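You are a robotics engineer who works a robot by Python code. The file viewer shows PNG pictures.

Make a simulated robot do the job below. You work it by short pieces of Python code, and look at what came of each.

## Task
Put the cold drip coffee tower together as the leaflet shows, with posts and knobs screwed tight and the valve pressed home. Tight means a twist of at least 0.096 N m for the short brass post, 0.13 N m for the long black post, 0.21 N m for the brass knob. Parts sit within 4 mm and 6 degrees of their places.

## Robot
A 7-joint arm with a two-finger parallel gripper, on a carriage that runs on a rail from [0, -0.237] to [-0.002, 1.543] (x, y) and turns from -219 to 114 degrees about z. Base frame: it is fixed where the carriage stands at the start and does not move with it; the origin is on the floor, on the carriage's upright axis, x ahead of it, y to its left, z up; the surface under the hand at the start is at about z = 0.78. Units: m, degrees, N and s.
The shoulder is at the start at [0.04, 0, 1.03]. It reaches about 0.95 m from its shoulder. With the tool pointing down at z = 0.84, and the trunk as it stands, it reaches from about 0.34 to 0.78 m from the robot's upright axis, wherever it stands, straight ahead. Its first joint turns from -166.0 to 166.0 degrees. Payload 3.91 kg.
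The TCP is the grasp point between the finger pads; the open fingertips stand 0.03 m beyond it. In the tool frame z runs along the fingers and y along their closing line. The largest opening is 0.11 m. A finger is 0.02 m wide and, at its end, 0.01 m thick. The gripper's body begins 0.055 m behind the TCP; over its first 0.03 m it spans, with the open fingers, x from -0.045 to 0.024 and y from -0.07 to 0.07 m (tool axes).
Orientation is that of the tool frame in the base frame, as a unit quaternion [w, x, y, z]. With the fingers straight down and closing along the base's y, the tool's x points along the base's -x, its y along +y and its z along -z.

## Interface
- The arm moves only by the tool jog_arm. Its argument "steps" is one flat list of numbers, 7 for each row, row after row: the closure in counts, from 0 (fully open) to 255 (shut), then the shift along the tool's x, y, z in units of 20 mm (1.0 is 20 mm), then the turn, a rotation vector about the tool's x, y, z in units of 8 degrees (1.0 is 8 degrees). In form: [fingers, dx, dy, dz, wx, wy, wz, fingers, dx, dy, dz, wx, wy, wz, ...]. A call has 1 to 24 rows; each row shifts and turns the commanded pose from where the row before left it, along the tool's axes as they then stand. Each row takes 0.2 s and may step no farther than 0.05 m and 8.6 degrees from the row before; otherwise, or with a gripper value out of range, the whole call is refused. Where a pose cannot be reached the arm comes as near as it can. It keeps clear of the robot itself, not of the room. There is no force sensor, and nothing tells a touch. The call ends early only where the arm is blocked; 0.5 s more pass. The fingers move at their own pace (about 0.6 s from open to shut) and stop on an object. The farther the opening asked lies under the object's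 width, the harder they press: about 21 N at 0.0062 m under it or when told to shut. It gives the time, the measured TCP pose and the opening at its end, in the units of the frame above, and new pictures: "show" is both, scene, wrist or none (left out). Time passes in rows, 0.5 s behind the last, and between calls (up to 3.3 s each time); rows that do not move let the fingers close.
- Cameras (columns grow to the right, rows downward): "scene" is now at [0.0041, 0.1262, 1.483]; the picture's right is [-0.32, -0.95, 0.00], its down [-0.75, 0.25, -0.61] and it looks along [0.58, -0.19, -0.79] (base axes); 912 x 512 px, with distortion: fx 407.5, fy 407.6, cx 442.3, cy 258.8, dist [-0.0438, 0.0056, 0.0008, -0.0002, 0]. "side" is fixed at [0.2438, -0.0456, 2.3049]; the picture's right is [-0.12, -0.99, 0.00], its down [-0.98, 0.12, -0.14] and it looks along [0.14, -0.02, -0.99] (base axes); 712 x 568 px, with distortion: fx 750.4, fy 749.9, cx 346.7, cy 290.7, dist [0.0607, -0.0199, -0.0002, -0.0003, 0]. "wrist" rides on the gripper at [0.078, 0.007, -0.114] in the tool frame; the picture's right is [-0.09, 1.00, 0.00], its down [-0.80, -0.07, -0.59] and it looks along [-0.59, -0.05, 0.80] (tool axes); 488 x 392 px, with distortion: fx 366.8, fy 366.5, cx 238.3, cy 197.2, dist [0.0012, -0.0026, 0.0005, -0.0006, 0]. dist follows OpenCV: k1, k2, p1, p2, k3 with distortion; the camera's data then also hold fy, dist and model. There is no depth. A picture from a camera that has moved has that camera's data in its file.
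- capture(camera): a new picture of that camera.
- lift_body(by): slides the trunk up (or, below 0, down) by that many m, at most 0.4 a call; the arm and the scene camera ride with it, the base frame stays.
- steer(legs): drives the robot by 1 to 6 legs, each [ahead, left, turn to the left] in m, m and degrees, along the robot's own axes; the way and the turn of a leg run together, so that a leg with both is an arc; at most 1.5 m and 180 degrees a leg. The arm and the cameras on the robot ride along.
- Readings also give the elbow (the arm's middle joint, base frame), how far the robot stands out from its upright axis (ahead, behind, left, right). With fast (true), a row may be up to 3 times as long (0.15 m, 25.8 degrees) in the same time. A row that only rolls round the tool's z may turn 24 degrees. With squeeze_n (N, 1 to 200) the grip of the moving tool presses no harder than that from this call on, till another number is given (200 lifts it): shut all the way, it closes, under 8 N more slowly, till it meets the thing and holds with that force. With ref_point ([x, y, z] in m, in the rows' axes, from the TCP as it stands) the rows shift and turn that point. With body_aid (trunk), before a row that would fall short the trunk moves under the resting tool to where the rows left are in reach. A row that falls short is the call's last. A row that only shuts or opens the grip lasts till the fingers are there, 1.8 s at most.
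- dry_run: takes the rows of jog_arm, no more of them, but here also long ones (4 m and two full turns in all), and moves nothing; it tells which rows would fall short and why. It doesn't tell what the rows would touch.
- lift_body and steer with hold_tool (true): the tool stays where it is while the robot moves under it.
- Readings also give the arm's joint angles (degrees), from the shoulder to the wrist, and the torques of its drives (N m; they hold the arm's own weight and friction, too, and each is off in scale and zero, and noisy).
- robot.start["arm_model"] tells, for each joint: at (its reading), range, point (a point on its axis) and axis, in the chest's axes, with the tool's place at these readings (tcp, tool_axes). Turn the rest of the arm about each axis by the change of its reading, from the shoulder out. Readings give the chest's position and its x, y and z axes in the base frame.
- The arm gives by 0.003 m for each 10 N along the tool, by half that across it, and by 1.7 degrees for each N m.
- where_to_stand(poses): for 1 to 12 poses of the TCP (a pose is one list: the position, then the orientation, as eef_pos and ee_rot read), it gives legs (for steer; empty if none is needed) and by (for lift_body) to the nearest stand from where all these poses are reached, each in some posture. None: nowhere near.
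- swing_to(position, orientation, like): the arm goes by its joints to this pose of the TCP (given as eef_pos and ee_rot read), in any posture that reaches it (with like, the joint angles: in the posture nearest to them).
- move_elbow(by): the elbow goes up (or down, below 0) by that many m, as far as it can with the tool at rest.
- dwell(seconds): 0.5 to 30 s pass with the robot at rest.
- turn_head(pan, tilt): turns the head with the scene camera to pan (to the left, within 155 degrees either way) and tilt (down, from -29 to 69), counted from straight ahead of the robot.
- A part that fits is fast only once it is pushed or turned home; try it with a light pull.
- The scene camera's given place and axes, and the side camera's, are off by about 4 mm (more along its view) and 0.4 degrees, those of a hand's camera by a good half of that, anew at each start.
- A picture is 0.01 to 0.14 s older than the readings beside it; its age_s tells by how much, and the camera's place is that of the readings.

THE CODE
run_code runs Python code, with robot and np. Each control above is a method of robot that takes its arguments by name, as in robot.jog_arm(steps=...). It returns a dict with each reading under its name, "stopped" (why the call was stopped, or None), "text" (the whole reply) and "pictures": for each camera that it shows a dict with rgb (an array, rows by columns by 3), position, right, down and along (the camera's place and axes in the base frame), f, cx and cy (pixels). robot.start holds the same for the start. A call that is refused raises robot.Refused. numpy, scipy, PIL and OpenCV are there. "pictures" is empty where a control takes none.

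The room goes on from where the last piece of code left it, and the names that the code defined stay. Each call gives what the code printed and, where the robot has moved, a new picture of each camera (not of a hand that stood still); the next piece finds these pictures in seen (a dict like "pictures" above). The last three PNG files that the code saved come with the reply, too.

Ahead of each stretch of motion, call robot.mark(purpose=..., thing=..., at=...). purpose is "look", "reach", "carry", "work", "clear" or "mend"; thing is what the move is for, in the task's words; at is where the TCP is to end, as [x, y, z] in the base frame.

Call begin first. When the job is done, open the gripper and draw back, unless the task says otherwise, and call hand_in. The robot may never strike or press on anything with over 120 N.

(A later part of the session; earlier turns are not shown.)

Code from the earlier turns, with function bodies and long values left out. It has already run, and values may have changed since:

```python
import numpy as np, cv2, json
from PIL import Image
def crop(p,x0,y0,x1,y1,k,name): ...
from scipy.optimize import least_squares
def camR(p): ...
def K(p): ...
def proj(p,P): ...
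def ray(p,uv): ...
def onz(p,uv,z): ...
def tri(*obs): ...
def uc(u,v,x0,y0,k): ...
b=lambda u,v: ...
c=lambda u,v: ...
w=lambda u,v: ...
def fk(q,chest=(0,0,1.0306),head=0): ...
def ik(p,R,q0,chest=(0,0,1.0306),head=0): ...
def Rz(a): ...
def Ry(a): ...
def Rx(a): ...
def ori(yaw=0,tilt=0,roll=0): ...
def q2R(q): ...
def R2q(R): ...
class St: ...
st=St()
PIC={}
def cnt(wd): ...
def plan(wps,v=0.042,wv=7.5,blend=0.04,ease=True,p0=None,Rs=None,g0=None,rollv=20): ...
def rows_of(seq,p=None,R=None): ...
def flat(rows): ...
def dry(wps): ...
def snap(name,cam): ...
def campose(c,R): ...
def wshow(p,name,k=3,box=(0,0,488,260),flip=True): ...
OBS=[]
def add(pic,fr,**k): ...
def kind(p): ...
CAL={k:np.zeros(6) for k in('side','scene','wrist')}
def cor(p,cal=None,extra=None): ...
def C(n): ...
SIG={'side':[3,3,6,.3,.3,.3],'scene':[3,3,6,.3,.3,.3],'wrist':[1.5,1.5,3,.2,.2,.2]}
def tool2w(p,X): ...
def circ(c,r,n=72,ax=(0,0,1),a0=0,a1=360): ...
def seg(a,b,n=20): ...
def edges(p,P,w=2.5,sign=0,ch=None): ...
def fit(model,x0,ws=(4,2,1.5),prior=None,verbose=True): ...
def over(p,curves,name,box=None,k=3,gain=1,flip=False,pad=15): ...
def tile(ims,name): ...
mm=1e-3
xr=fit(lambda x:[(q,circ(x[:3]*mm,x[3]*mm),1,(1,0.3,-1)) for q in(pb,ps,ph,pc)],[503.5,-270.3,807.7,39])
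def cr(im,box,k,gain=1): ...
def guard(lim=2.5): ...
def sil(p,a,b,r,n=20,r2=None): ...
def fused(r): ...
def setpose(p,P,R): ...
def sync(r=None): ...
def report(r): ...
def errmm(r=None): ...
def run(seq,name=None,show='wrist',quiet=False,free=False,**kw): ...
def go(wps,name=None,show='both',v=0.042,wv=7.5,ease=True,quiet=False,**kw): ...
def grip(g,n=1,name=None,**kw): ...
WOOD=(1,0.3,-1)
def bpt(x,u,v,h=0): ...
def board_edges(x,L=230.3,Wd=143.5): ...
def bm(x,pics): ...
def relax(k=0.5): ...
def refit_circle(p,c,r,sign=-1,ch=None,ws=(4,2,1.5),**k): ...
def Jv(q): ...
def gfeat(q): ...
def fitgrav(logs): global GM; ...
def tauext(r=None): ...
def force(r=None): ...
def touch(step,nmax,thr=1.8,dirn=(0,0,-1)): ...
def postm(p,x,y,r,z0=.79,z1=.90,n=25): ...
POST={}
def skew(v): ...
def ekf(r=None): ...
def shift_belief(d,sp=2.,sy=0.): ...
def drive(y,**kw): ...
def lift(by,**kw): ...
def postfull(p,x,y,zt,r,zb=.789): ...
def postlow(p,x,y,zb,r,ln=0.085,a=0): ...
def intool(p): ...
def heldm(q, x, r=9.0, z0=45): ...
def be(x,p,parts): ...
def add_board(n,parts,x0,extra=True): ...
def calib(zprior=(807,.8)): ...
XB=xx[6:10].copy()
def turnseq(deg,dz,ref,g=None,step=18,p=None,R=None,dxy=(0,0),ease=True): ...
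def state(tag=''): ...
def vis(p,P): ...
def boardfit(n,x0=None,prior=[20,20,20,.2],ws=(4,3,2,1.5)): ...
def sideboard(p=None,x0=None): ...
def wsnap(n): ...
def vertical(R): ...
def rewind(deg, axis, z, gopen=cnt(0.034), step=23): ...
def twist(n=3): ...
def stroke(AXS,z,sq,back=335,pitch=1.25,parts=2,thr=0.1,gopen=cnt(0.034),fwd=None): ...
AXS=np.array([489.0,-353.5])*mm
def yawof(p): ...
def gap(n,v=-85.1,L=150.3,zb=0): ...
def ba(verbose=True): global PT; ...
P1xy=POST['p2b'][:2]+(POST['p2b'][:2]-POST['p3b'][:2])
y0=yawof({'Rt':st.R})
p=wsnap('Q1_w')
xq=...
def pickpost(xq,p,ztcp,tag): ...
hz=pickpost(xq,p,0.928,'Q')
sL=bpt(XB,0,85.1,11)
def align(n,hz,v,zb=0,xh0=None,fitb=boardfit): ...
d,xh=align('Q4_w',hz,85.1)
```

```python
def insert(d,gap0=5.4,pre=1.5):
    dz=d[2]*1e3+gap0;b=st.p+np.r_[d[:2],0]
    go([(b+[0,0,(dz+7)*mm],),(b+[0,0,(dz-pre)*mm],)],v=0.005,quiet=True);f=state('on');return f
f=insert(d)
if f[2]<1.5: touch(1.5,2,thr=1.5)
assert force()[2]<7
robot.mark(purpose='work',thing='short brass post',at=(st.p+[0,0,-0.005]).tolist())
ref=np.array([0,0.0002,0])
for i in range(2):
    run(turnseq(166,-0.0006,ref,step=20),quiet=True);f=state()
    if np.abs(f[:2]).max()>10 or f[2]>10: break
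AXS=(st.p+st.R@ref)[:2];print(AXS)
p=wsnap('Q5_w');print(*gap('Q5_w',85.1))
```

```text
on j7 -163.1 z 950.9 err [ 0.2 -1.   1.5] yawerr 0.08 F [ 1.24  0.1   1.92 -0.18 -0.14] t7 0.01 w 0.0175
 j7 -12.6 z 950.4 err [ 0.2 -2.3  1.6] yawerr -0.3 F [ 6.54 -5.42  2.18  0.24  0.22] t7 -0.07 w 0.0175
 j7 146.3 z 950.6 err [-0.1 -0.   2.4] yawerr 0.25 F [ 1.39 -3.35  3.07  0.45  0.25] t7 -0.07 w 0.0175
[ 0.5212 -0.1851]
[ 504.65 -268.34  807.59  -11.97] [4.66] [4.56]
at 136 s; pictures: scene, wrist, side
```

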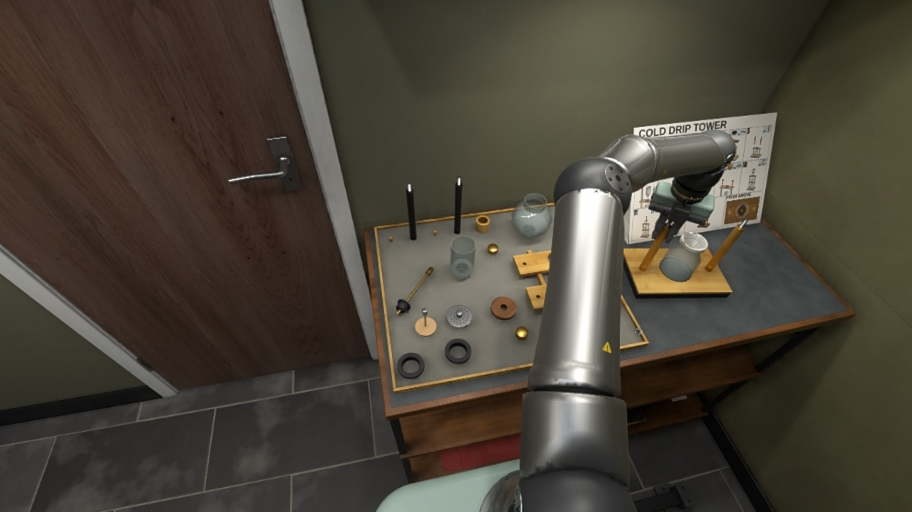

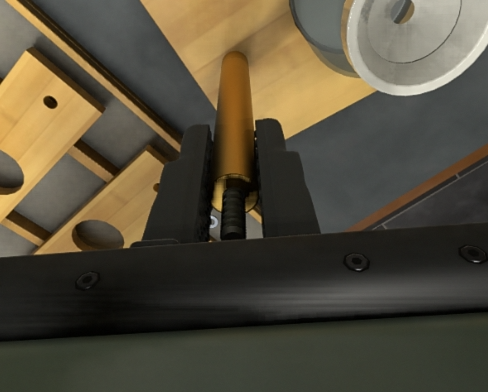

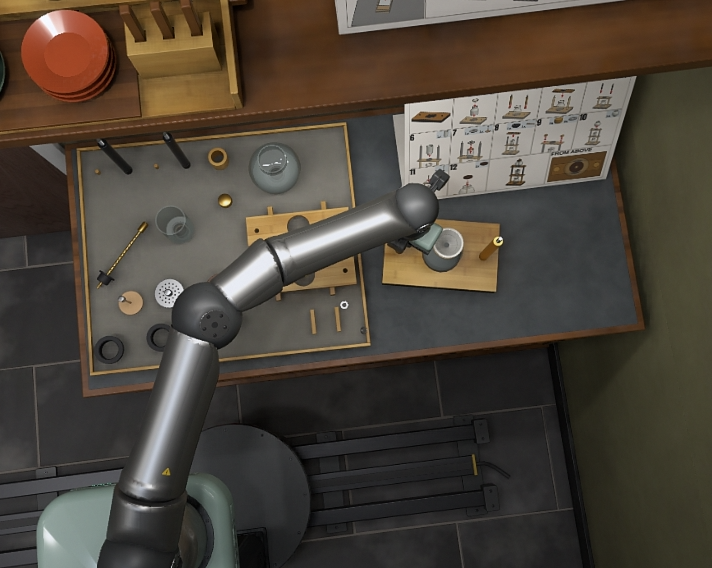

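```python
def sb(): return sideboard(robot.capture(camera='side')['pictures']['side'])
print(sb())
def stroke(z,back=332,parts=2,thr=0.19,gopen=cnt(0.034),pitch=1.25,sq=200,fwd=None,kk=10.):
    global AXS
    run(rewind(back,AXS,z,gopen),quiet=True)
    run([(st.p,st.R,255)],quiet=True,squeeze_n=sq);f0=state('shut');fs=[f0[:2]]
    fwd=fwd or back;ok=False
    for i in range(parts):
        run(turnseq(fwd/parts,-pitch*mm*fwd/parts/360,[0,0,0],step=22),quiet=True);f=state();fs.append(f[:2])
        if np.abs(f[:2]).max()>11 or abs(f[2])>12: raise RuntimeError('force')
        if -tauext()[6]>thr:
            t,v=twist();print('twist',t,v)
            if t>thr: ok=True;break
    if parts==2: AXS=AXS+fs[1]/kk*mm
    return ok
AXS=AXS+np.array([.6,-.6])*mm
z=0.9485
for k in range(4):
    done=stroke(z-k*0.0012,parts=2 if k<3 else 3);print(k,done,AXS*1e3,sb())
    if done: break
p=wsnap('Q6_w');print(*gap('Q6_w',85.1))
```

```text
[ 505.9  -269.32  -11.05]
shut j7 -164.4 z 948.1 err [-0.7  0.3 -0.4] yawerr -0.27 F [ 0.42 -0.09  0.65  0.09  0.09] t7 -0.05 w 0.0174
 j7 -12.6 z 948.1 err [-0.3 -0.5  0.2] yawerr 0.04 F [ 2.67 -3.79 -1.42 -0.03 -0.02] t7 -0.04 w 0.0174
 j7 145.8 z 947.0 err [-0.5  0.7 -0.4] yawerr -0.12 F [ 0.31 -0.01  1.61 -0.11 -0.07] t7 0.01 w 0.0174
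0 False [ 522.1062 -186.0796] [ 505.86 -269.32  -11.06]
shut j7 -163.9 z 947.4 err [ 0.  -0.1  0.1] yawerr -0.2 F [ 1.16 -0.3  -0.32  0.13  0.17] t7 -0.02 w 0.0173
 j7 -12.3 z 946.3 err [-0.5 -0.3 -0.5] yawerr 0.35 F [ 0.72 -0.75  2.58  0.03  0.19] t7 -0.02 w 0.0173
 j7 146.5 z 946.4 err [-0.2 -0.3  0.3] yawerr 0.34 F [-0.33 -0.49  2.53 -0.03  0.07] t7 -0.05 w 0.0173
1 False [ 522.1786 -186.1547] [ 505.89 -269.33  -11.06]
shut j7 -164.4 z 945.6 err [-0.6  0.1 -0.5] yawerr -0.1 F [0.79 0.35 0.2  0.01 0.09] t7 -0.06 w 0.0177
 j7 -12.7 z 945.4 err [-0.4  1.2 -0.1] yawerr 0.08 F [-0.55 -0.07 -0.15  0.02 -0.28] t7 -0.1 w 0.0177
 j7 146.0 z 944.7 err [-1.   1.4 -0.2] yawerr 0.1 F [ 0.14  0.1  -0.68  0.1   0.12] t7 -0.03 w 0.0177
2 False [ 522.1235 -186.1613] [ 505.87 -269.34  -11.07]
shut j7 -164.6 z 945.1 err [-0.2  0.7  0.2] yawerr -0.03 F [ 0.12  0.08  0.02 -0.03  0.02] t7 0.0 w 0.0175
 j7 -64.5 z 944.0 err [-0.1  1.4 -0.5] yawerr 0.0 F [ 0.48 -0.83  1.75  0.18  0.2 ] t7 -0.12 w 0.0177
 j7 39.2 z 943.7 err [ 0.4  1.7 -0.4] yawerr 0.06 F [ 0.71 -0.25  2.23  0.06  0.18] t7 -0.15 w 0.0177
 j7 145.7 z 943.5 err [-0.3  0.6 -0.3] yawerr -0.01 F [-0.37  0.42  1.6   0.01 -0.08] t7 -0.24 w 0.0177
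twist 0.19573789290175594 [0.24 0.17 0.19]
3 True [ 522.1235 -186.1613] [ 505.87 -269.34  -11.07]
[ 505.82 -268.54  806.98  -11.13] [-0.08] [-0.16]
at 173 s; pictures: scene, wrist, side
```

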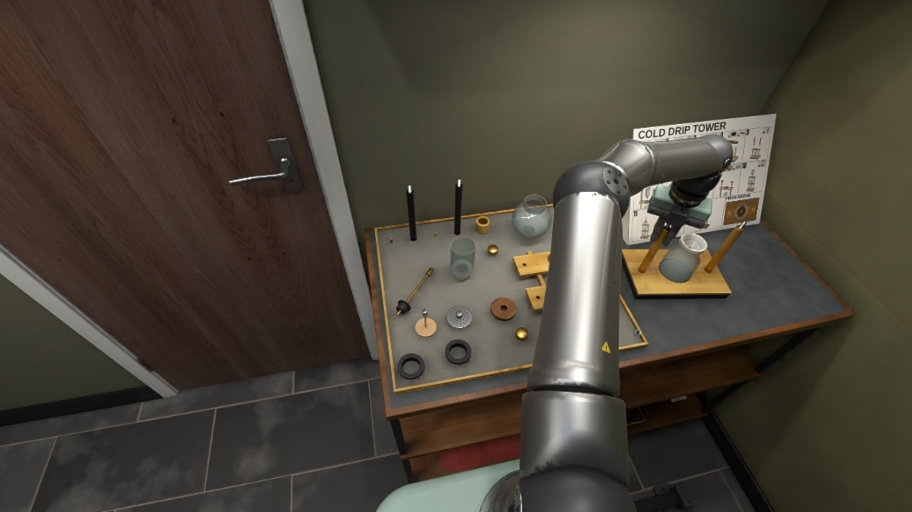

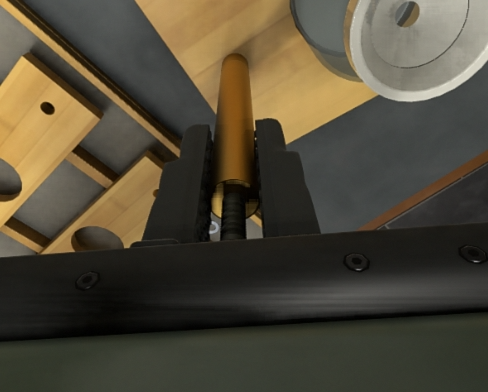

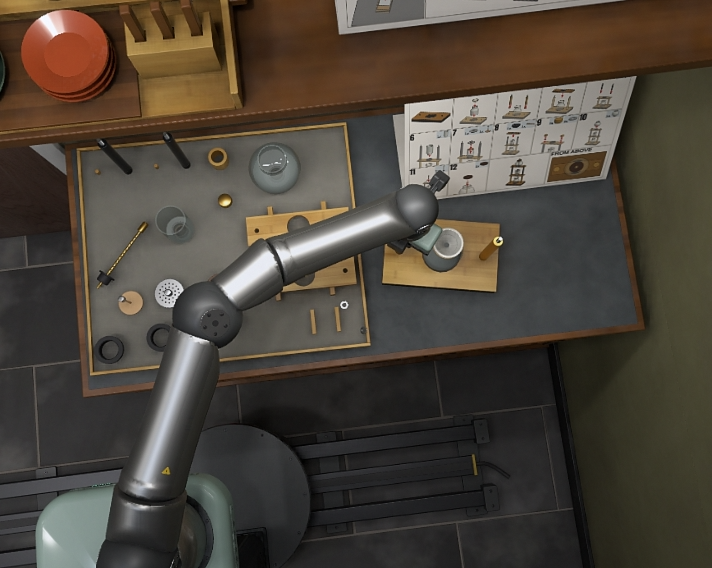

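```python
run(turnseq(22,0,[0,0,0],step=8),quiet=True);state();print(twist(4),sb())
```

```text
j7 166.9 z 943.1 err [-0.4  0.8 -0.6] yawerr -0.51 F [ 0.5  -1.02 -0.37  0.32  0.15] t7 -0.29 w 0.0179
(0.23573879000166478, array([0.29, 0.23, 0.22, 0.22])) [ 505.86 -269.33  -11.07]
at 176 s; pictures: scene, wrist, side
```

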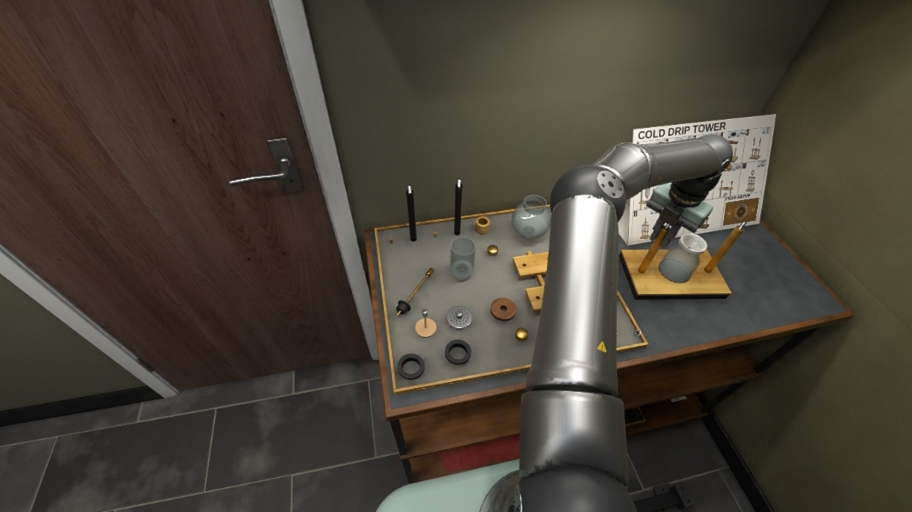

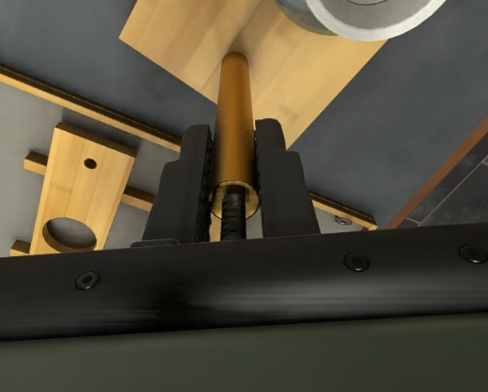

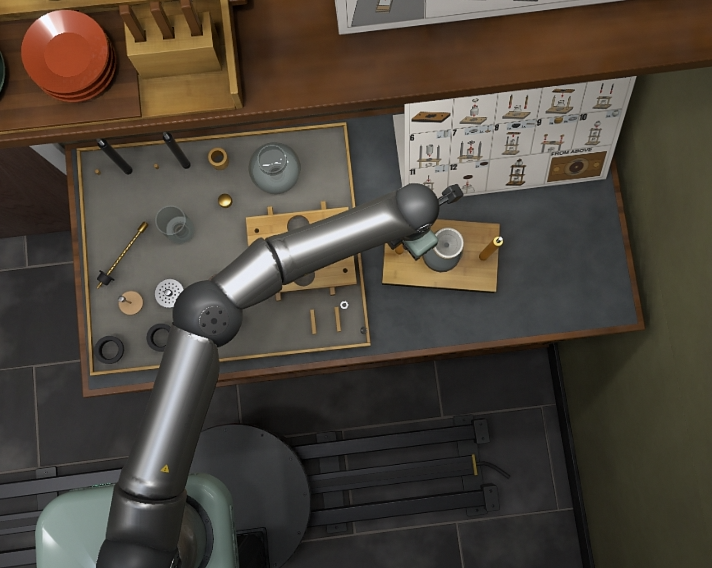

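```python
AXL=AXS.copy()
robot.mark(purpose='clear',thing='short brass post',at=[0.522,-0.186,1.03])
run([(st.p,st.R,cnt(0.04))],quiet=True)
robot.mark(purpose='reach',thing='ring',at=[0.4015,0.308,0.83])
seq=turnseq(-75,0.08,[0,0,0],step=20,ease=False);p_,R_,_=seq[-1];y0=yawof({'Rt':R_});print(y0)
seq+=plan([((0.48,0.0,1.02),ori(y0+80),cnt(0.06)),((0.41,0.28,0.93),ori(0),cnt(0.08)),((0.4015,0.308,0.875),None,None,0.03)],p0=p_,Rs=R_,wv=8.3)
r=run(seq);print(ekf().round(2))
p=wsnap('R1_w');ps=cor(seen['side'])
xr=fit(lambda x:[(q,circ(x[:3]*mm,x[3]*mm),1) for q in (p,C('C6_s'),C('H2'),C('Sd'))],[401.5,308,804,28.5])
over(p,[circ(xr[:3]*mm,xr[3]*mm)],'a.png',box=(130,10,488,230),k=4,gain=1.8)
```

```text
-165.05868461497303
Traceback (most recent call last):
  File "code51", line 8, in <module>
    r=run(seq);print(ekf().round(2))
  File "code19", line 28, in run
    r=robot.jog_arm(**a);st.last=r;st.p,st.R,st.g=part[-1]
Refused: row 1 steps farther than a row can; nothing moved
at 177 s; pictures: scene, wrist, side
```

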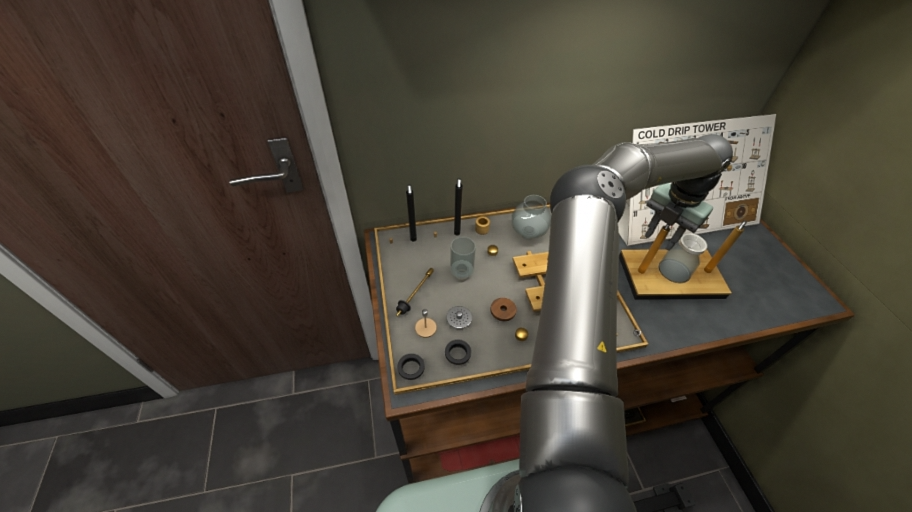

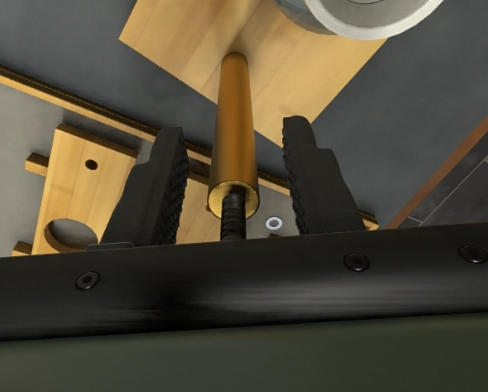

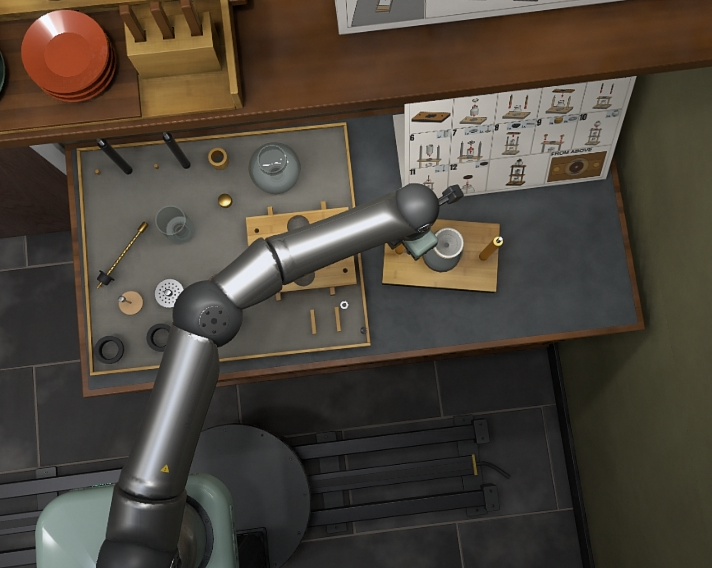

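```python
PIC['Q7_w']=seen['wrist'];setpose(PIC['Q7_w'],*fused(dict(st.last,pictures={'wrist':seen['wrist']})))
r=go([(st.p+[0,0,0.085],ori(-205),None,0.03),((0.49,-0.03,1.03),ori(-120),cnt(0.055)),((0.42,0.24,0.95),ori(-10),cnt(0.08)),((0.4015,0.308,0.91),ori(0)),((0.4015,0.308,0.875),None,None,0.03)],wv=15,fast=True);print(ekf().round(2))
p=wsnap('R1_w')
xr=fit(lambda x:[(q,circ(x[:3]*mm,x[3]*mm),1) for q in (p,C('C6_s'),C('H2'),C('Sd'))],[401.5,308,804,28.5])
over(p,[circ(xr[:3]*mm,xr[3]*mm)],'a.png',box=(130,10,488,230),k=4,gain=1.8)
```

```text
t 181.2 pos [402.1 308.5 873.8] err [ 0.6  0.5 -1.2] rot [ 0.18 -0.17 -0.08] w 0.0794 q [-16.2, 36.5, -14.9, 132.7, 38.0, 14.6, -32.8] tau [0.13, -15.11, -1.03, -3.28, 0.15, 0.05, -0.01]
[ 0.38  0.31 -0.65 -0.   -0.03 -0.02]
fit [402.34 308.71 802.92  28.85] n 253 med 0.36
a.png box (130, 10, 488, 230) k 4
at 181 s; pictures: scene, wrist, side, a.png
```

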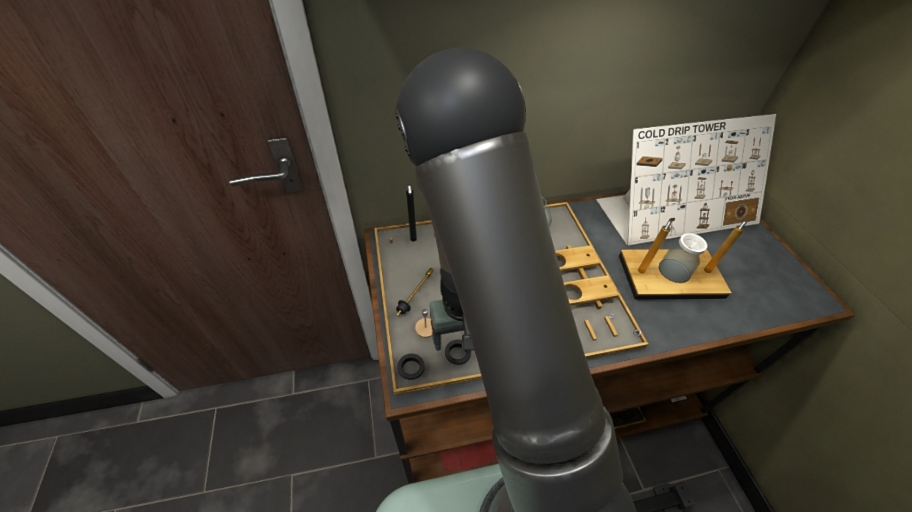

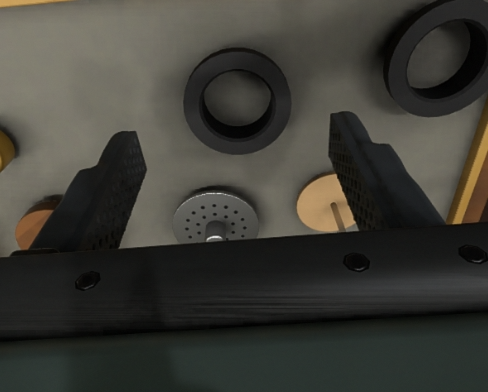

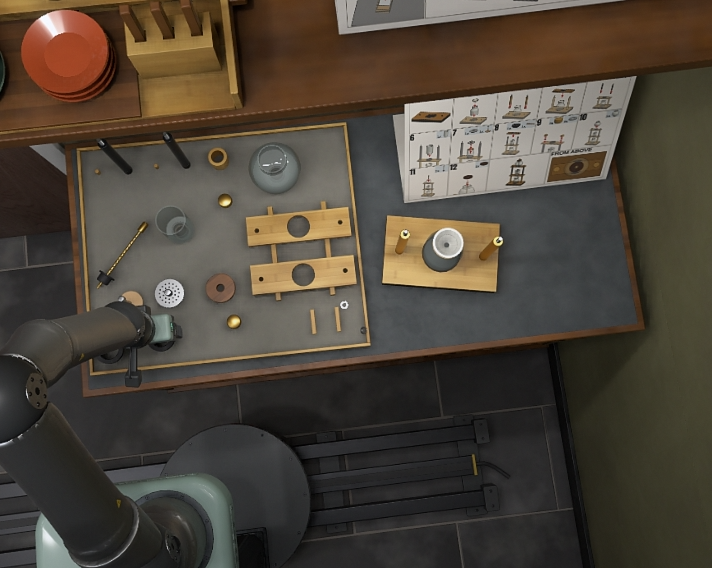

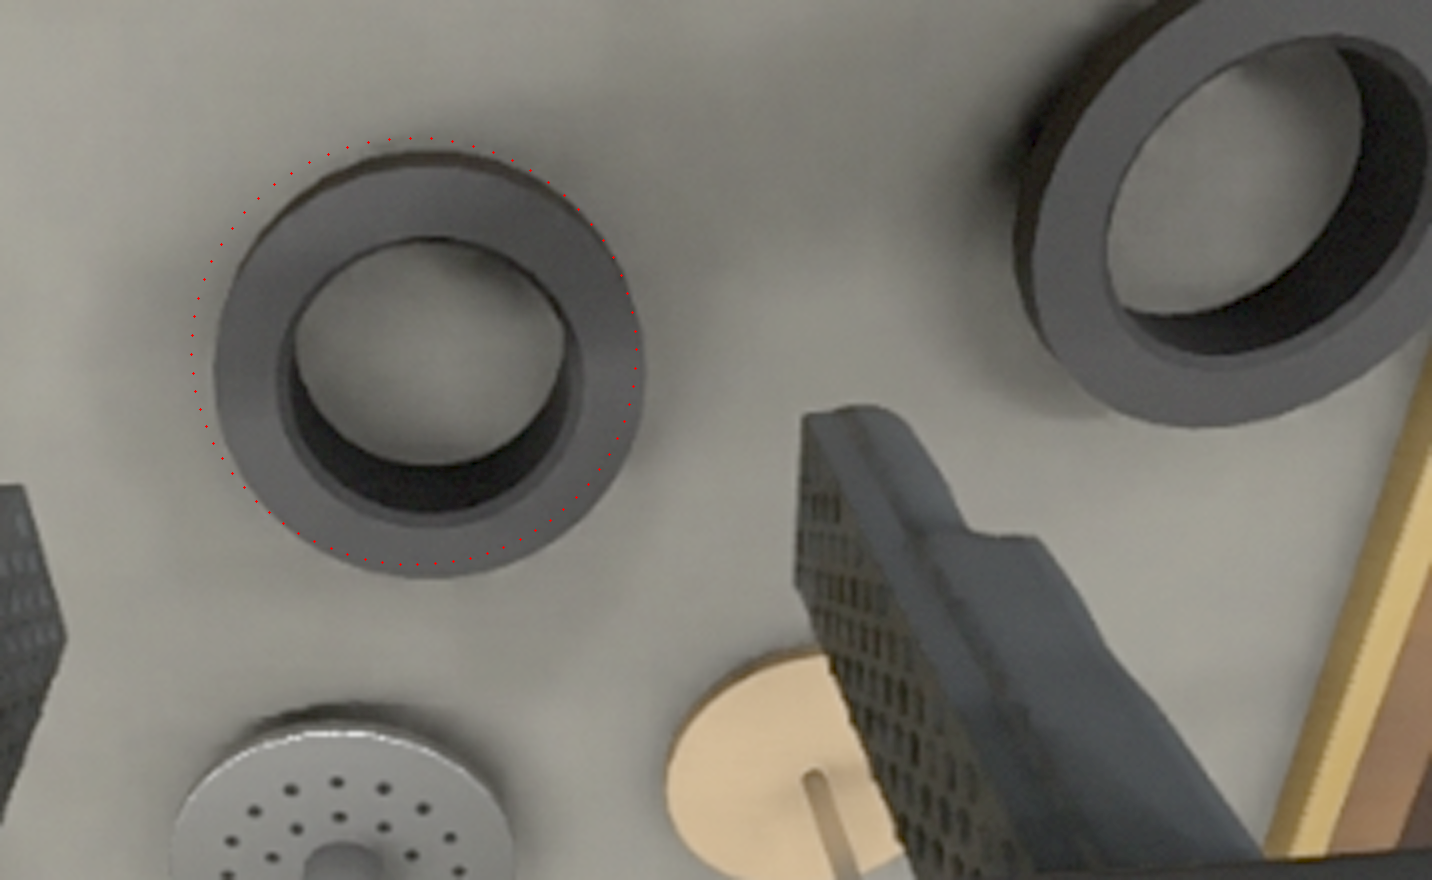

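```python
def ringm(p,x,y,zt,ro,tf,ri,zb=789):
    a=yawof(p);c=lambda z:[x*mm,y*mm,z*mm]
    return [(p,circ(c(zt),ro*mm,40,a0=a-85,a1=a+85),1),(p,circ(c(zt-tf),ro*mm,30,a0=a+115,a1=a+245),1),(p,circ(c(zb),ri*mm,20,a0=a-60,a1=a+60),-1),(p,circ(c(zt-1.5),ri*mm,20,a0=a+120,a1=a+240),0)]
g=onz(p,uc(429,372,130,10,4),.805)*1e3;print(g)
xr=fit(lambda x:ringm(p,*x)+[(p,circ([x[0]*mm,x[1]*mm,x[2]*mm],x[3]*mm,20,a0=140,a1=220),0)],[g[0],g[1],805,28,5,18.5],ws=(2.5,1.5,1.2))
over(p,[m[1] for m in ringm(p,*xr)]+[circ(xr[:3]*mm,xr[3]*mm,20,a0=140,a1=220)],'a.png',k=6,gain=1.8)
```

```text
[401.939 310.705 805.   ]
fit [403.97 310.69 803.84  29.03   6.92  18.62] n 104 med 0.27
a.png box (168, 28, 307, 168) k 6
at 181 s; pictures: a.png
```

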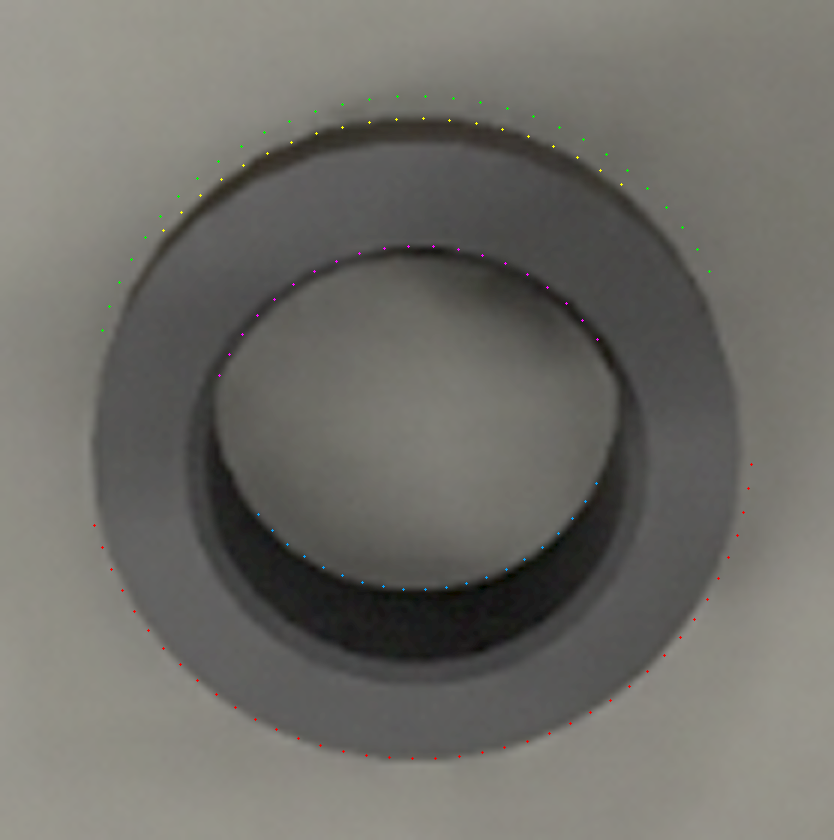

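```python
U=lambda u,v:uc(u,v,168,28,6)
for zt in(.803,.805,.807):
    n_,f_,l_,r_=[onz(p,U(*k),zt)*1e3 for k in((420,141),(425,760),(93,450),(741,440))]
    d=ray(p,U(422,118));zf=(p['position']+d*(n_[0]*mm-p['position'][0])/d[0])[2]
    print(zt,'c',((n_+f_)/2).round(1),'r',(f_[0]-n_[0])/2,'flange',zt-zf,'bore far top',onz(p,U(420,662),zt-.0015)[0],onz(p,U(420,684),zt)[0],'bottom',onz(p,U(418,589),.789)[0])
xr=fit(lambda x:[(p,circ([x[0]*mm,x[1]*mm,.805],x[2]*mm,40,a0=-85,a1=85),1),(p,circ([x[0]*mm,x[1]*mm,.805-x[3]*mm],x[2]*mm,30,a0=115,a1=245),1)],[403,310.7,28,5],ws=(2,1.5,1))
```

```text
0.803 c [405.3 311.  803. ] r 28.274773619248407 flange 0.0068073918300418645 bore far top 0.4239595845738623 0.42545435081798877 bottom 0.4225171327977
0.805 c [404.5 311.1 805. ] r 27.965875742357298 flange 0.006733022043327375 bore far top 0.4229265036026133 0.42439647504138756 bottom 0.4225171327977
0.807 c [403.6 311.1 807. ] r 27.65697786546619 flange 0.006658652256612885 bore far top 0.4218934226313643 0.4233385992647864 bottom 0.4225171327977
fit [404.49 310.51  28.07   7.7 ] n 70 med 0.11
at 181 s; pictures: none, as the robot has not moved
```

```python
b=st.p+np.r_[np.array([404.2,310.7])*mm-p['tcp'][:2],0]
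r=go([(np.r_[b[:2],0.86],ori(-89.4),cnt(0.072)),(np.r_[b[:2],0.830],None,None,0.015)],wv=15,fast=True);guard();ekf()
p=wsnap('R2_w')
def flange(p,x,y,zt,r=28.0,tf=7.2):
    a=yawof(p);return [(p,circ([x*mm,y*mm,zt*mm],r*mm,40,a0=a-50,a1=a+50),0),(p,circ([x*mm,y*mm,(zt-tf)*mm],r*mm,30,a0=a+115,a1=a+245),0)]
x=fit(lambda x:flange(p,*x),[404.2,310.7,805.8],ws=(5,3,2,1.5),prior=[9,9,1]);rel=x-p['tcp']*1e3;print(rel)
over(p,[m[1] for m in flange(p,*x)],'a.png',k=4,gain=1.8)
```

```text
t 183.4 pos [402.9 310.3 829.3] err [-0.8  0.2 -0.7] rot [-0.05  0.02 -0.05] w 0.0723 q [-26.2, 46.5, -25.1, 130.8, 73.5, 18.7, 25.2] tau [0.29, -15.96, -2.42, -1.87, 0.2, -0.1, -0.04]
fit [402.77 309.32 806.16] n 73 med 0.12
[ -0.2191  -1.5188 -23.6186]
a.png box (155, 62, 306, 217) k 4
at 183 s; pictures: scene, wrist, side, a.png
```

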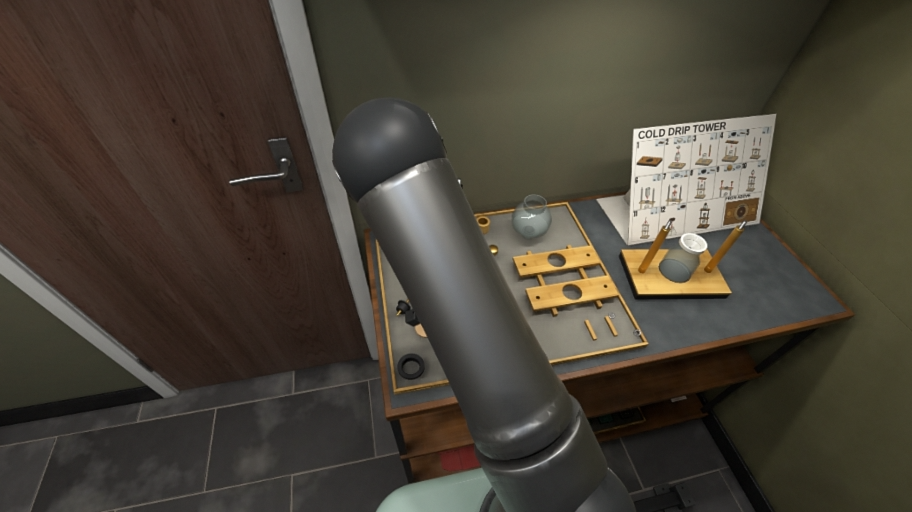

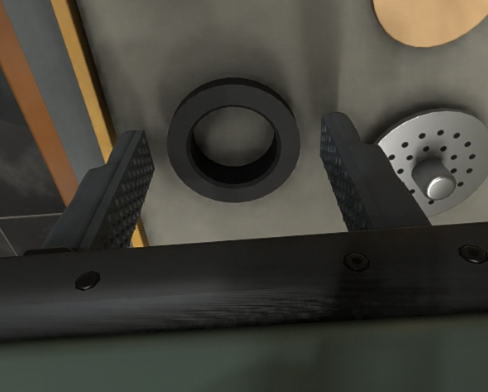

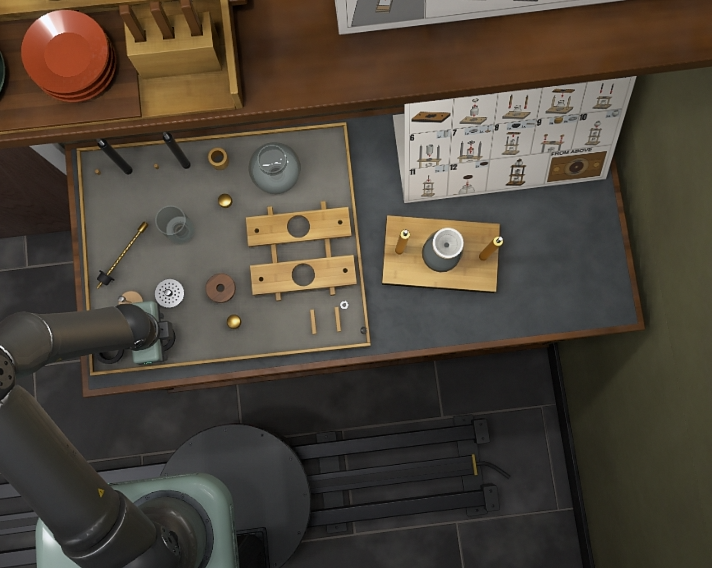

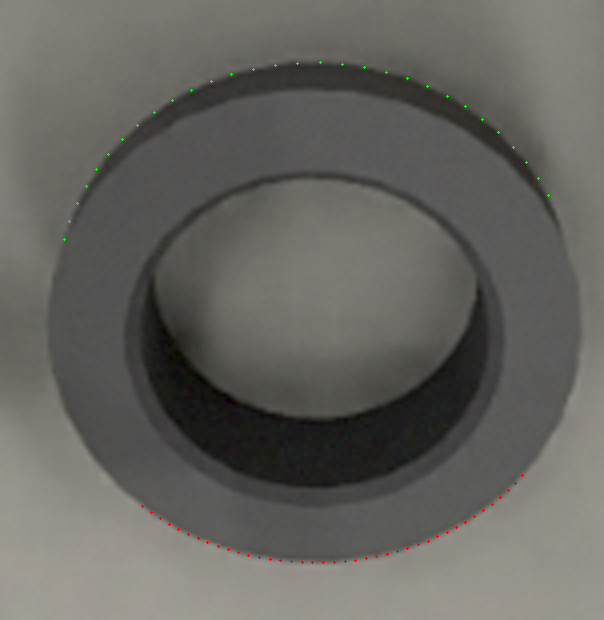

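```python
r=run([(st.p+[0,-0.0012,0],st.R,st.g),(st.p+[0,-0.0012,0],st.R,255)]);assert 0.05<r['width']<0.06
def plankm(p,x,L=210,Wd=60,rh=23,rs=4.6,sides='fnlr',holes=True,ch=WOOD):
    h,l=Wd/2,L/2;o=[]
    if 'f' in sides:o.append((p,seg(bpt(x,h,-l+3),bpt(x,h,l-3),50),0,ch))
    if 'n' in sides:o.append((p,seg(bpt(x,-h,-l+3),bpt(x,-h,l-3),50),0,ch))
    if 'l' in sides:o.append((p,seg(bpt(x,-h+3,l),bpt(x,h-3,l),20),0,ch))
    if 'r' in sides:o.append((p,seg(bpt(x,-h+3,-l),bpt(x,h-3,-l),20),0,ch))
    if rh:o.append((p,circ(bpt(x,0,0),rh*mm,50),1,ch))
    if holes:o+=[(p,circ(bpt(x,0,s_*85),rs*mm,20),1,ch) for s_ in(1,-1)]
    return o
PLf=fit(lambda x:sum([plankm(C(n),x,*x[4:]) for n in('W0','S1','G0_w','Q4_w')],[]),[593,11.6,813.6,-0.6,210,60,23,4.6],ws=(3,2,1.5))
PLn=fit(lambda x:sum([plankm(C(n),x,*PLf[4:]) for n in('W0','S1','G0_w','H2')],[]),[493.3,12.7,813.6,-0.6],ws=(3,2,1.5))
robot.mark(purpose='carry',thing='ring',at=[PLn[0]*mm,PLn[1]*mm,0.844])
r=go([(st.p+[0,-0.004,0.04],None,None,0.025),((0.45,0.16,0.885),),((PLn[0]*mm,PLn[1]*mm+0.01,0.88),),((PLn[0]*mm,PLn[1]*mm,0.862),None,None,0.02)]);ekf()
p=wsnap('R3_w')
xg=fit(lambda x:flange(p,*x),p['tcp']*1e3+[0,0,-23.6],ws=(4,3,2,1.5),prior=[9,9,.3])
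xp=fit(lambda x:plankm(p,x,*PLf[4:],sides='fn',holes=False),PLn,ws=(3,2,1.5),prior=[9,9,.5,.5])
over(p,[m[1] for m in flange(p,*xg)+plankm(p,xp,*PLf[4:])],'a.png',box=(110,0,370,240),k=5,gain=1.4)
```

```text
t 184.5 pos [403.  309.2 828.4] err [-0.4  0.3 -1.4] rot [-0.02  0.05 -0.  ] w 0.055 q [-26.0, 46.6, -25.1, 130.7, 73.4, 18.8, 25.1] tau [0.2, -15.95, -2.29, -2.22, 0.12, -0.05, -0.08]
fit [593.11  11.28 814.1   -0.76 209.36  59.56  23.19   4.35] n 673 med 0.13
fit [493.57  12.69 813.49  -0.7 ] n 599 med 0.13
t 187.1 pos [492.6  13.  861.9] err [-1.   0.3 -0.1] rot [-0.01  0.06 -0.05] w 0.055 q [2.3, 58.3, -40.5, 99.5, 53.3, 43.6, 18.8] tau [0.16, -19.73, -5.41, -5.2, 0.16, -0.1, -0.02]
fit [493.34  12.75 838.31] n 72 med 0.12
fit [493.74  13.03 812.95  -0.76] n 67 med 0.12
a.png box (110, 0, 370, 240) k 5
at 187 s; pictures: scene, wrist, side, a.png
```

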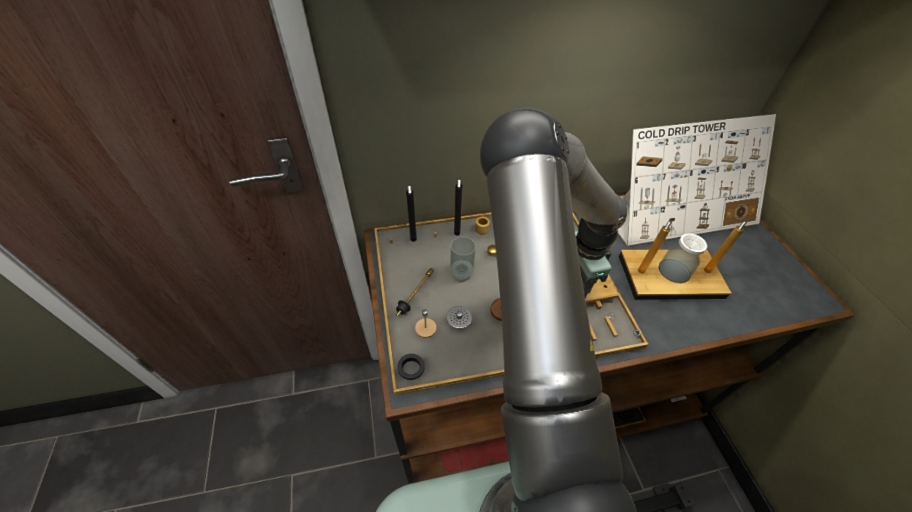

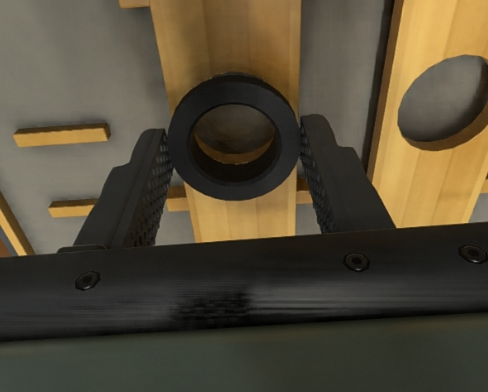

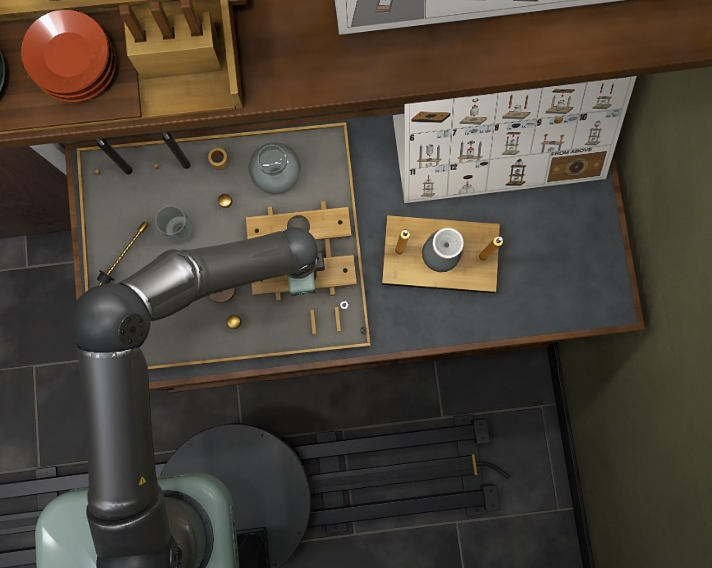

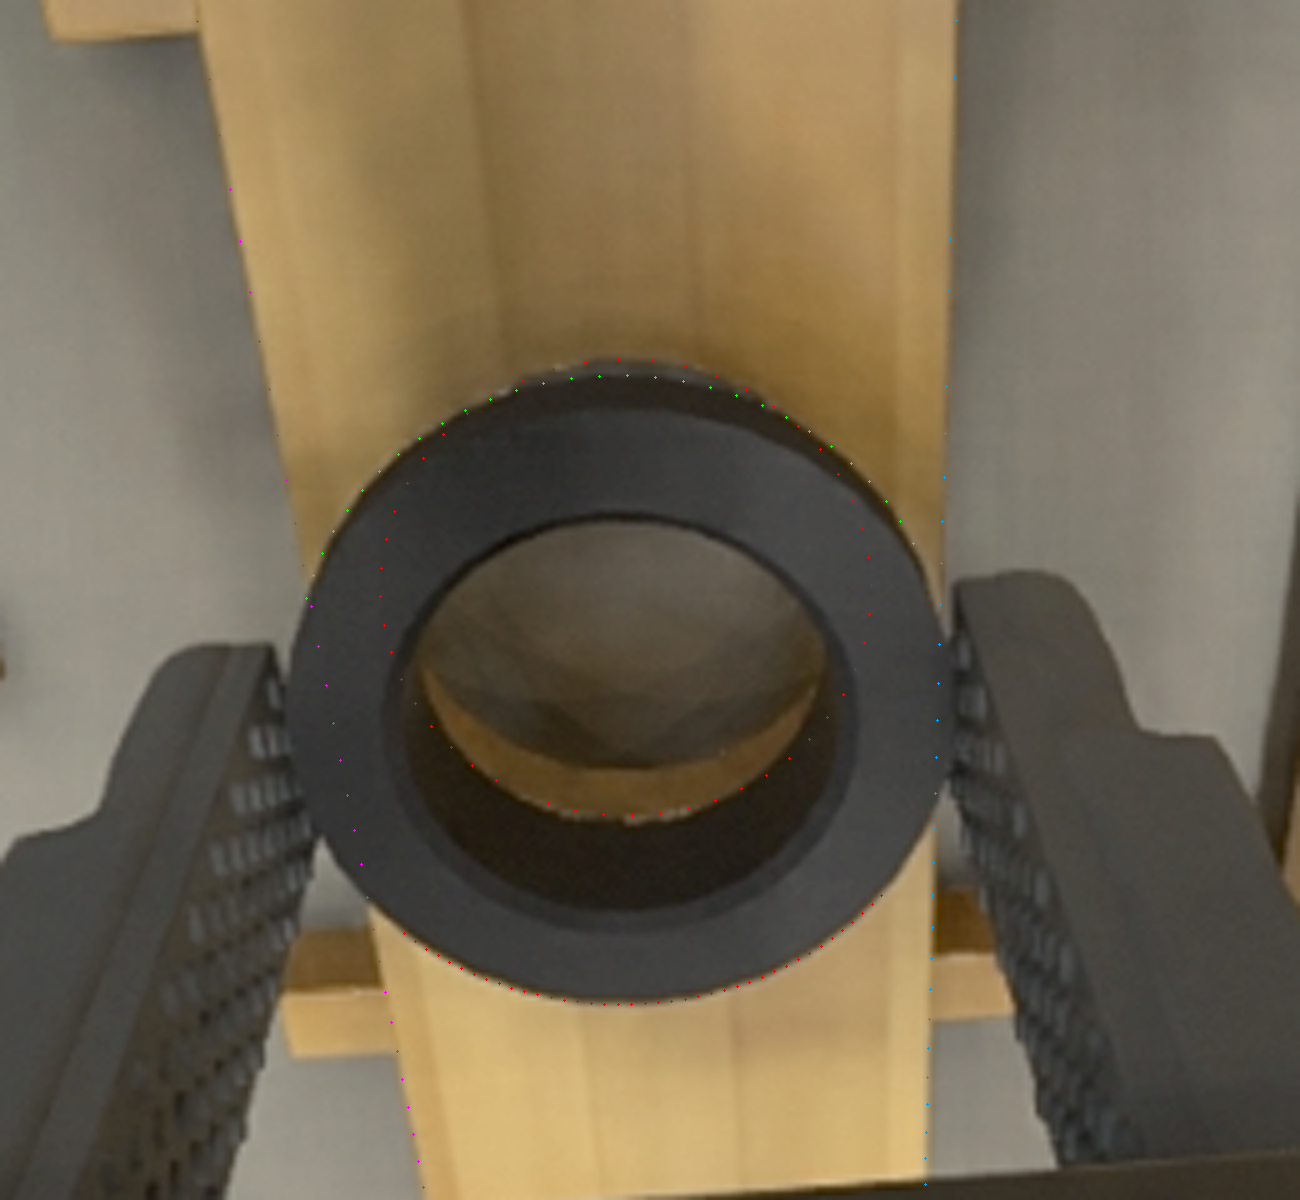

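```python
b=st.p+np.array([.4,.2,0])*mm
go([(b+[0,0,-0.005],),(b+[0,0,-0.0125],)],v=0.006,quiet=True);f=state()
if f[2]<3:
    go([(b+[0,0,-0.019],)],v=0.004,quiet=True);f=state()
    if f[2]<1.5: touch(1.5,2)
p=wsnap('R4_w')
xg=fit(lambda x:flange(p,*x),p['tcp']*1e3+[0,0,-23.6],ws=(4,3,2,1.5),prior=[9,9,.3])
xp=fit(lambda x:plankm(p,x,*PLf[4:],sides='fn',holes=False,rh=0),xp,ws=(3,2,1.5),prior=[9,.01,.5,.5])
```

```text
j7 18.4 z 849.4 err [-0.9  0.2 -0. ] yawerr 0.08 F [-0.97  0.19  0.17 -0.04 -0.06] t7 0.0 w 0.055
 j7 18.3 z 844.9 err [-0.5 -0.6  2. ] yawerr 0.1 F [-2.33  1.01  2.23 -0.1  -0.29] t7 -0.1 w 0.055
fit [493.78  12.36 820.9 ] n 73 med 0.12
Traceback (most recent call last):
  File "code57", line 9, in <module>
    xp=fit(lambda x:plankm(p,x,*PLf[4:],sides='fn',holes=False,rh=0),xp,ws=(3,2,1.5),prior=[9,.01,.5,.5])
  File "code12", line 26, in fit
    E=[edges(m[0],m[1],w,*m[2:]) for m in model(x)]
                                          ~~~~~^^^
  File "code57", line 9, in <lambda>
    xp=fit(lambda x:plankm(p,x,*PLf[4:],sides='fn',holes=False,rh=0),xp,ws=(3,2,1.5),prior=[9,.01,.5,.5])
                    ~~~~~~^^^^^^^^^^^^^^^^^^^^^^^^^^^^^^^^^^^^^^^^^^
TypeError: plankm() got multiple values for argument 'rh'
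at 189 s; pictures: scene, wrist, side
```

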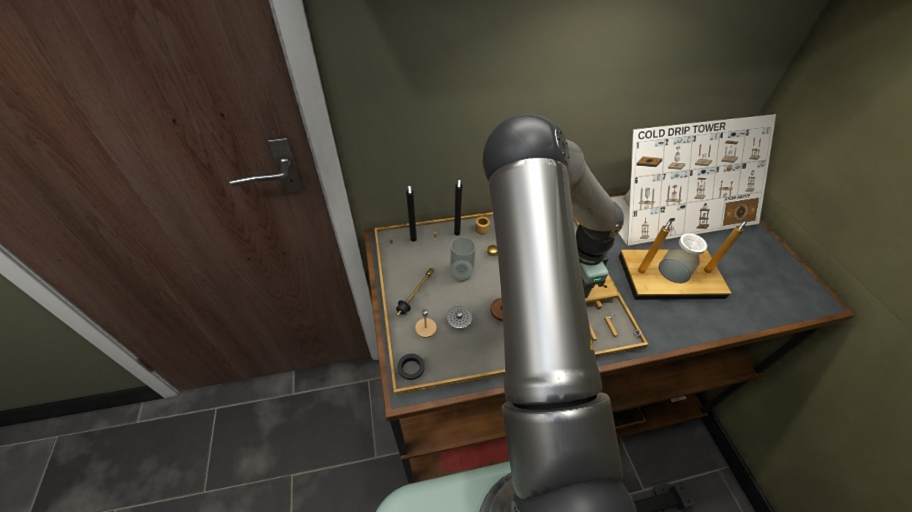

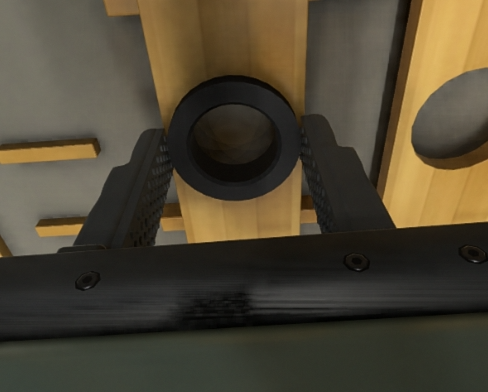

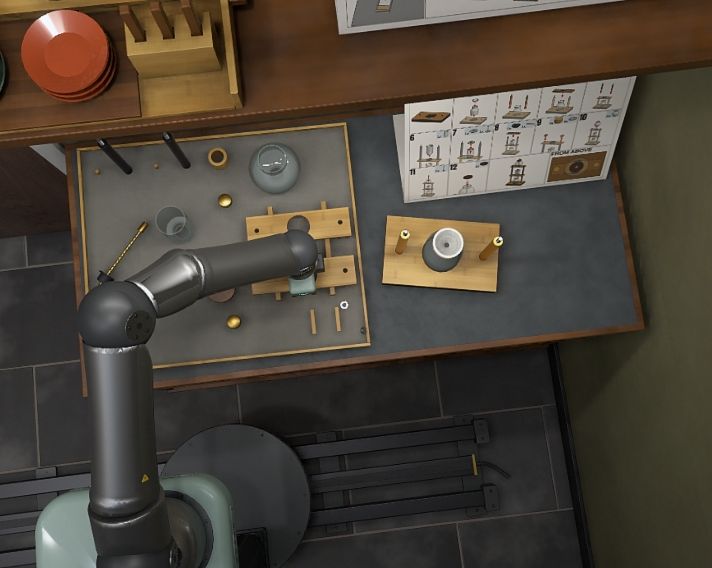

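```python
PD=PLf[4:].copy()
robot.mark(purpose='reach',thing='shelf board',at=[0.4937,0.0128,0.83])
b=st.p.copy()
run([(b+[0,0,.002],st.R,cnt(0.076))]*2,quiet=True)
go([(np.r_[b[:2],0.8305],ori(-90.75))],v=0.008,quiet=True);guard()
r=grip(255);assert 0.056<r['width']<0.062
p=wsnap('R5_w')
def heldplank(p,x0,dz=7.2):
    # x: plank pose (top centre, yaw); ring fixes the place along the plank
    return fit(lambda x:plankm(p,x,PD[0],PD[1],0,sides='fn',holes=False)+flange(p,x[0]+x[4],x[1],x[2]+dz),np.r_[x0,0],ws=(4,3,2,1.5),prior=[9,9,.3,2,.3])
xp=heldplank(p,[493.7,12.8,813.6,-.75]);offp=p['Rt'].T@(xp[:3]*mm-p['tcp']);dyaw=xp[3]-yawof(p);print(offp*1e3,dyaw)
TC=np.array([505.6,-269.7])*mm;TY=-11.19
Rt=ori(TY-dyaw);tg=np.r_[TC,0.996]-Rt@offp;print(tg)
robot.mark(purpose='carry',thing='shelf board',at=(tg-[0,0,0.028]).tolist())
go([(st.p+[0,0,0.03],None,None,0.02),((0.497,0.0,1.04),Rt)],quiet=True);ekf()
drive(0.21)
r=go([((tg[0],tg[1]+0.012,1.036),Rt),(tg,Rt,None,0.015)]);ekf()
p=wsnap('R6_w');Image.fromarray(cr(p,(0,0,488,260),3,1.2)).save('a.png')
```

```text
t 191.4 pos [493.6  12.8 830.7] err [-0.  -0.2  0.2] rot [ 0.02  0.   -0.17] w 0.0594 q [3.9, 61.4, -38.1, 98.3, 55.4, 41.2, 19.0] tau [0.47, -19.95, -4.86, -4.53, 0.11, 0.13, -0.05]
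fit [493.8   12.93 813.7   -0.78  -0.73] n 120 med 0.12
[-0.5403  0.0821 16.9571] 90.11270551585633
[ 0.5056 -0.2692  1.013 ]
drive [0.0013, 0.2094, 1.1354] [1.0, 0.0016, 0.0] [-1.   0.3  1.1] None
t 196.9 pos [ 504.5 -269.8 1012.6] err [-1.1 -0.6 -0.3] rot [-0.14 -0.2   0.03] w 0.0594 q [23.1, 61.6, -49.8, 62.6, 44.6, 73.2, 33.2] tau [-0.35, -23.75, -5.82, -6.33, 0.06, -0.11, -0.02]
at 197 s; pictures: scene, wrist, side, a.png
```

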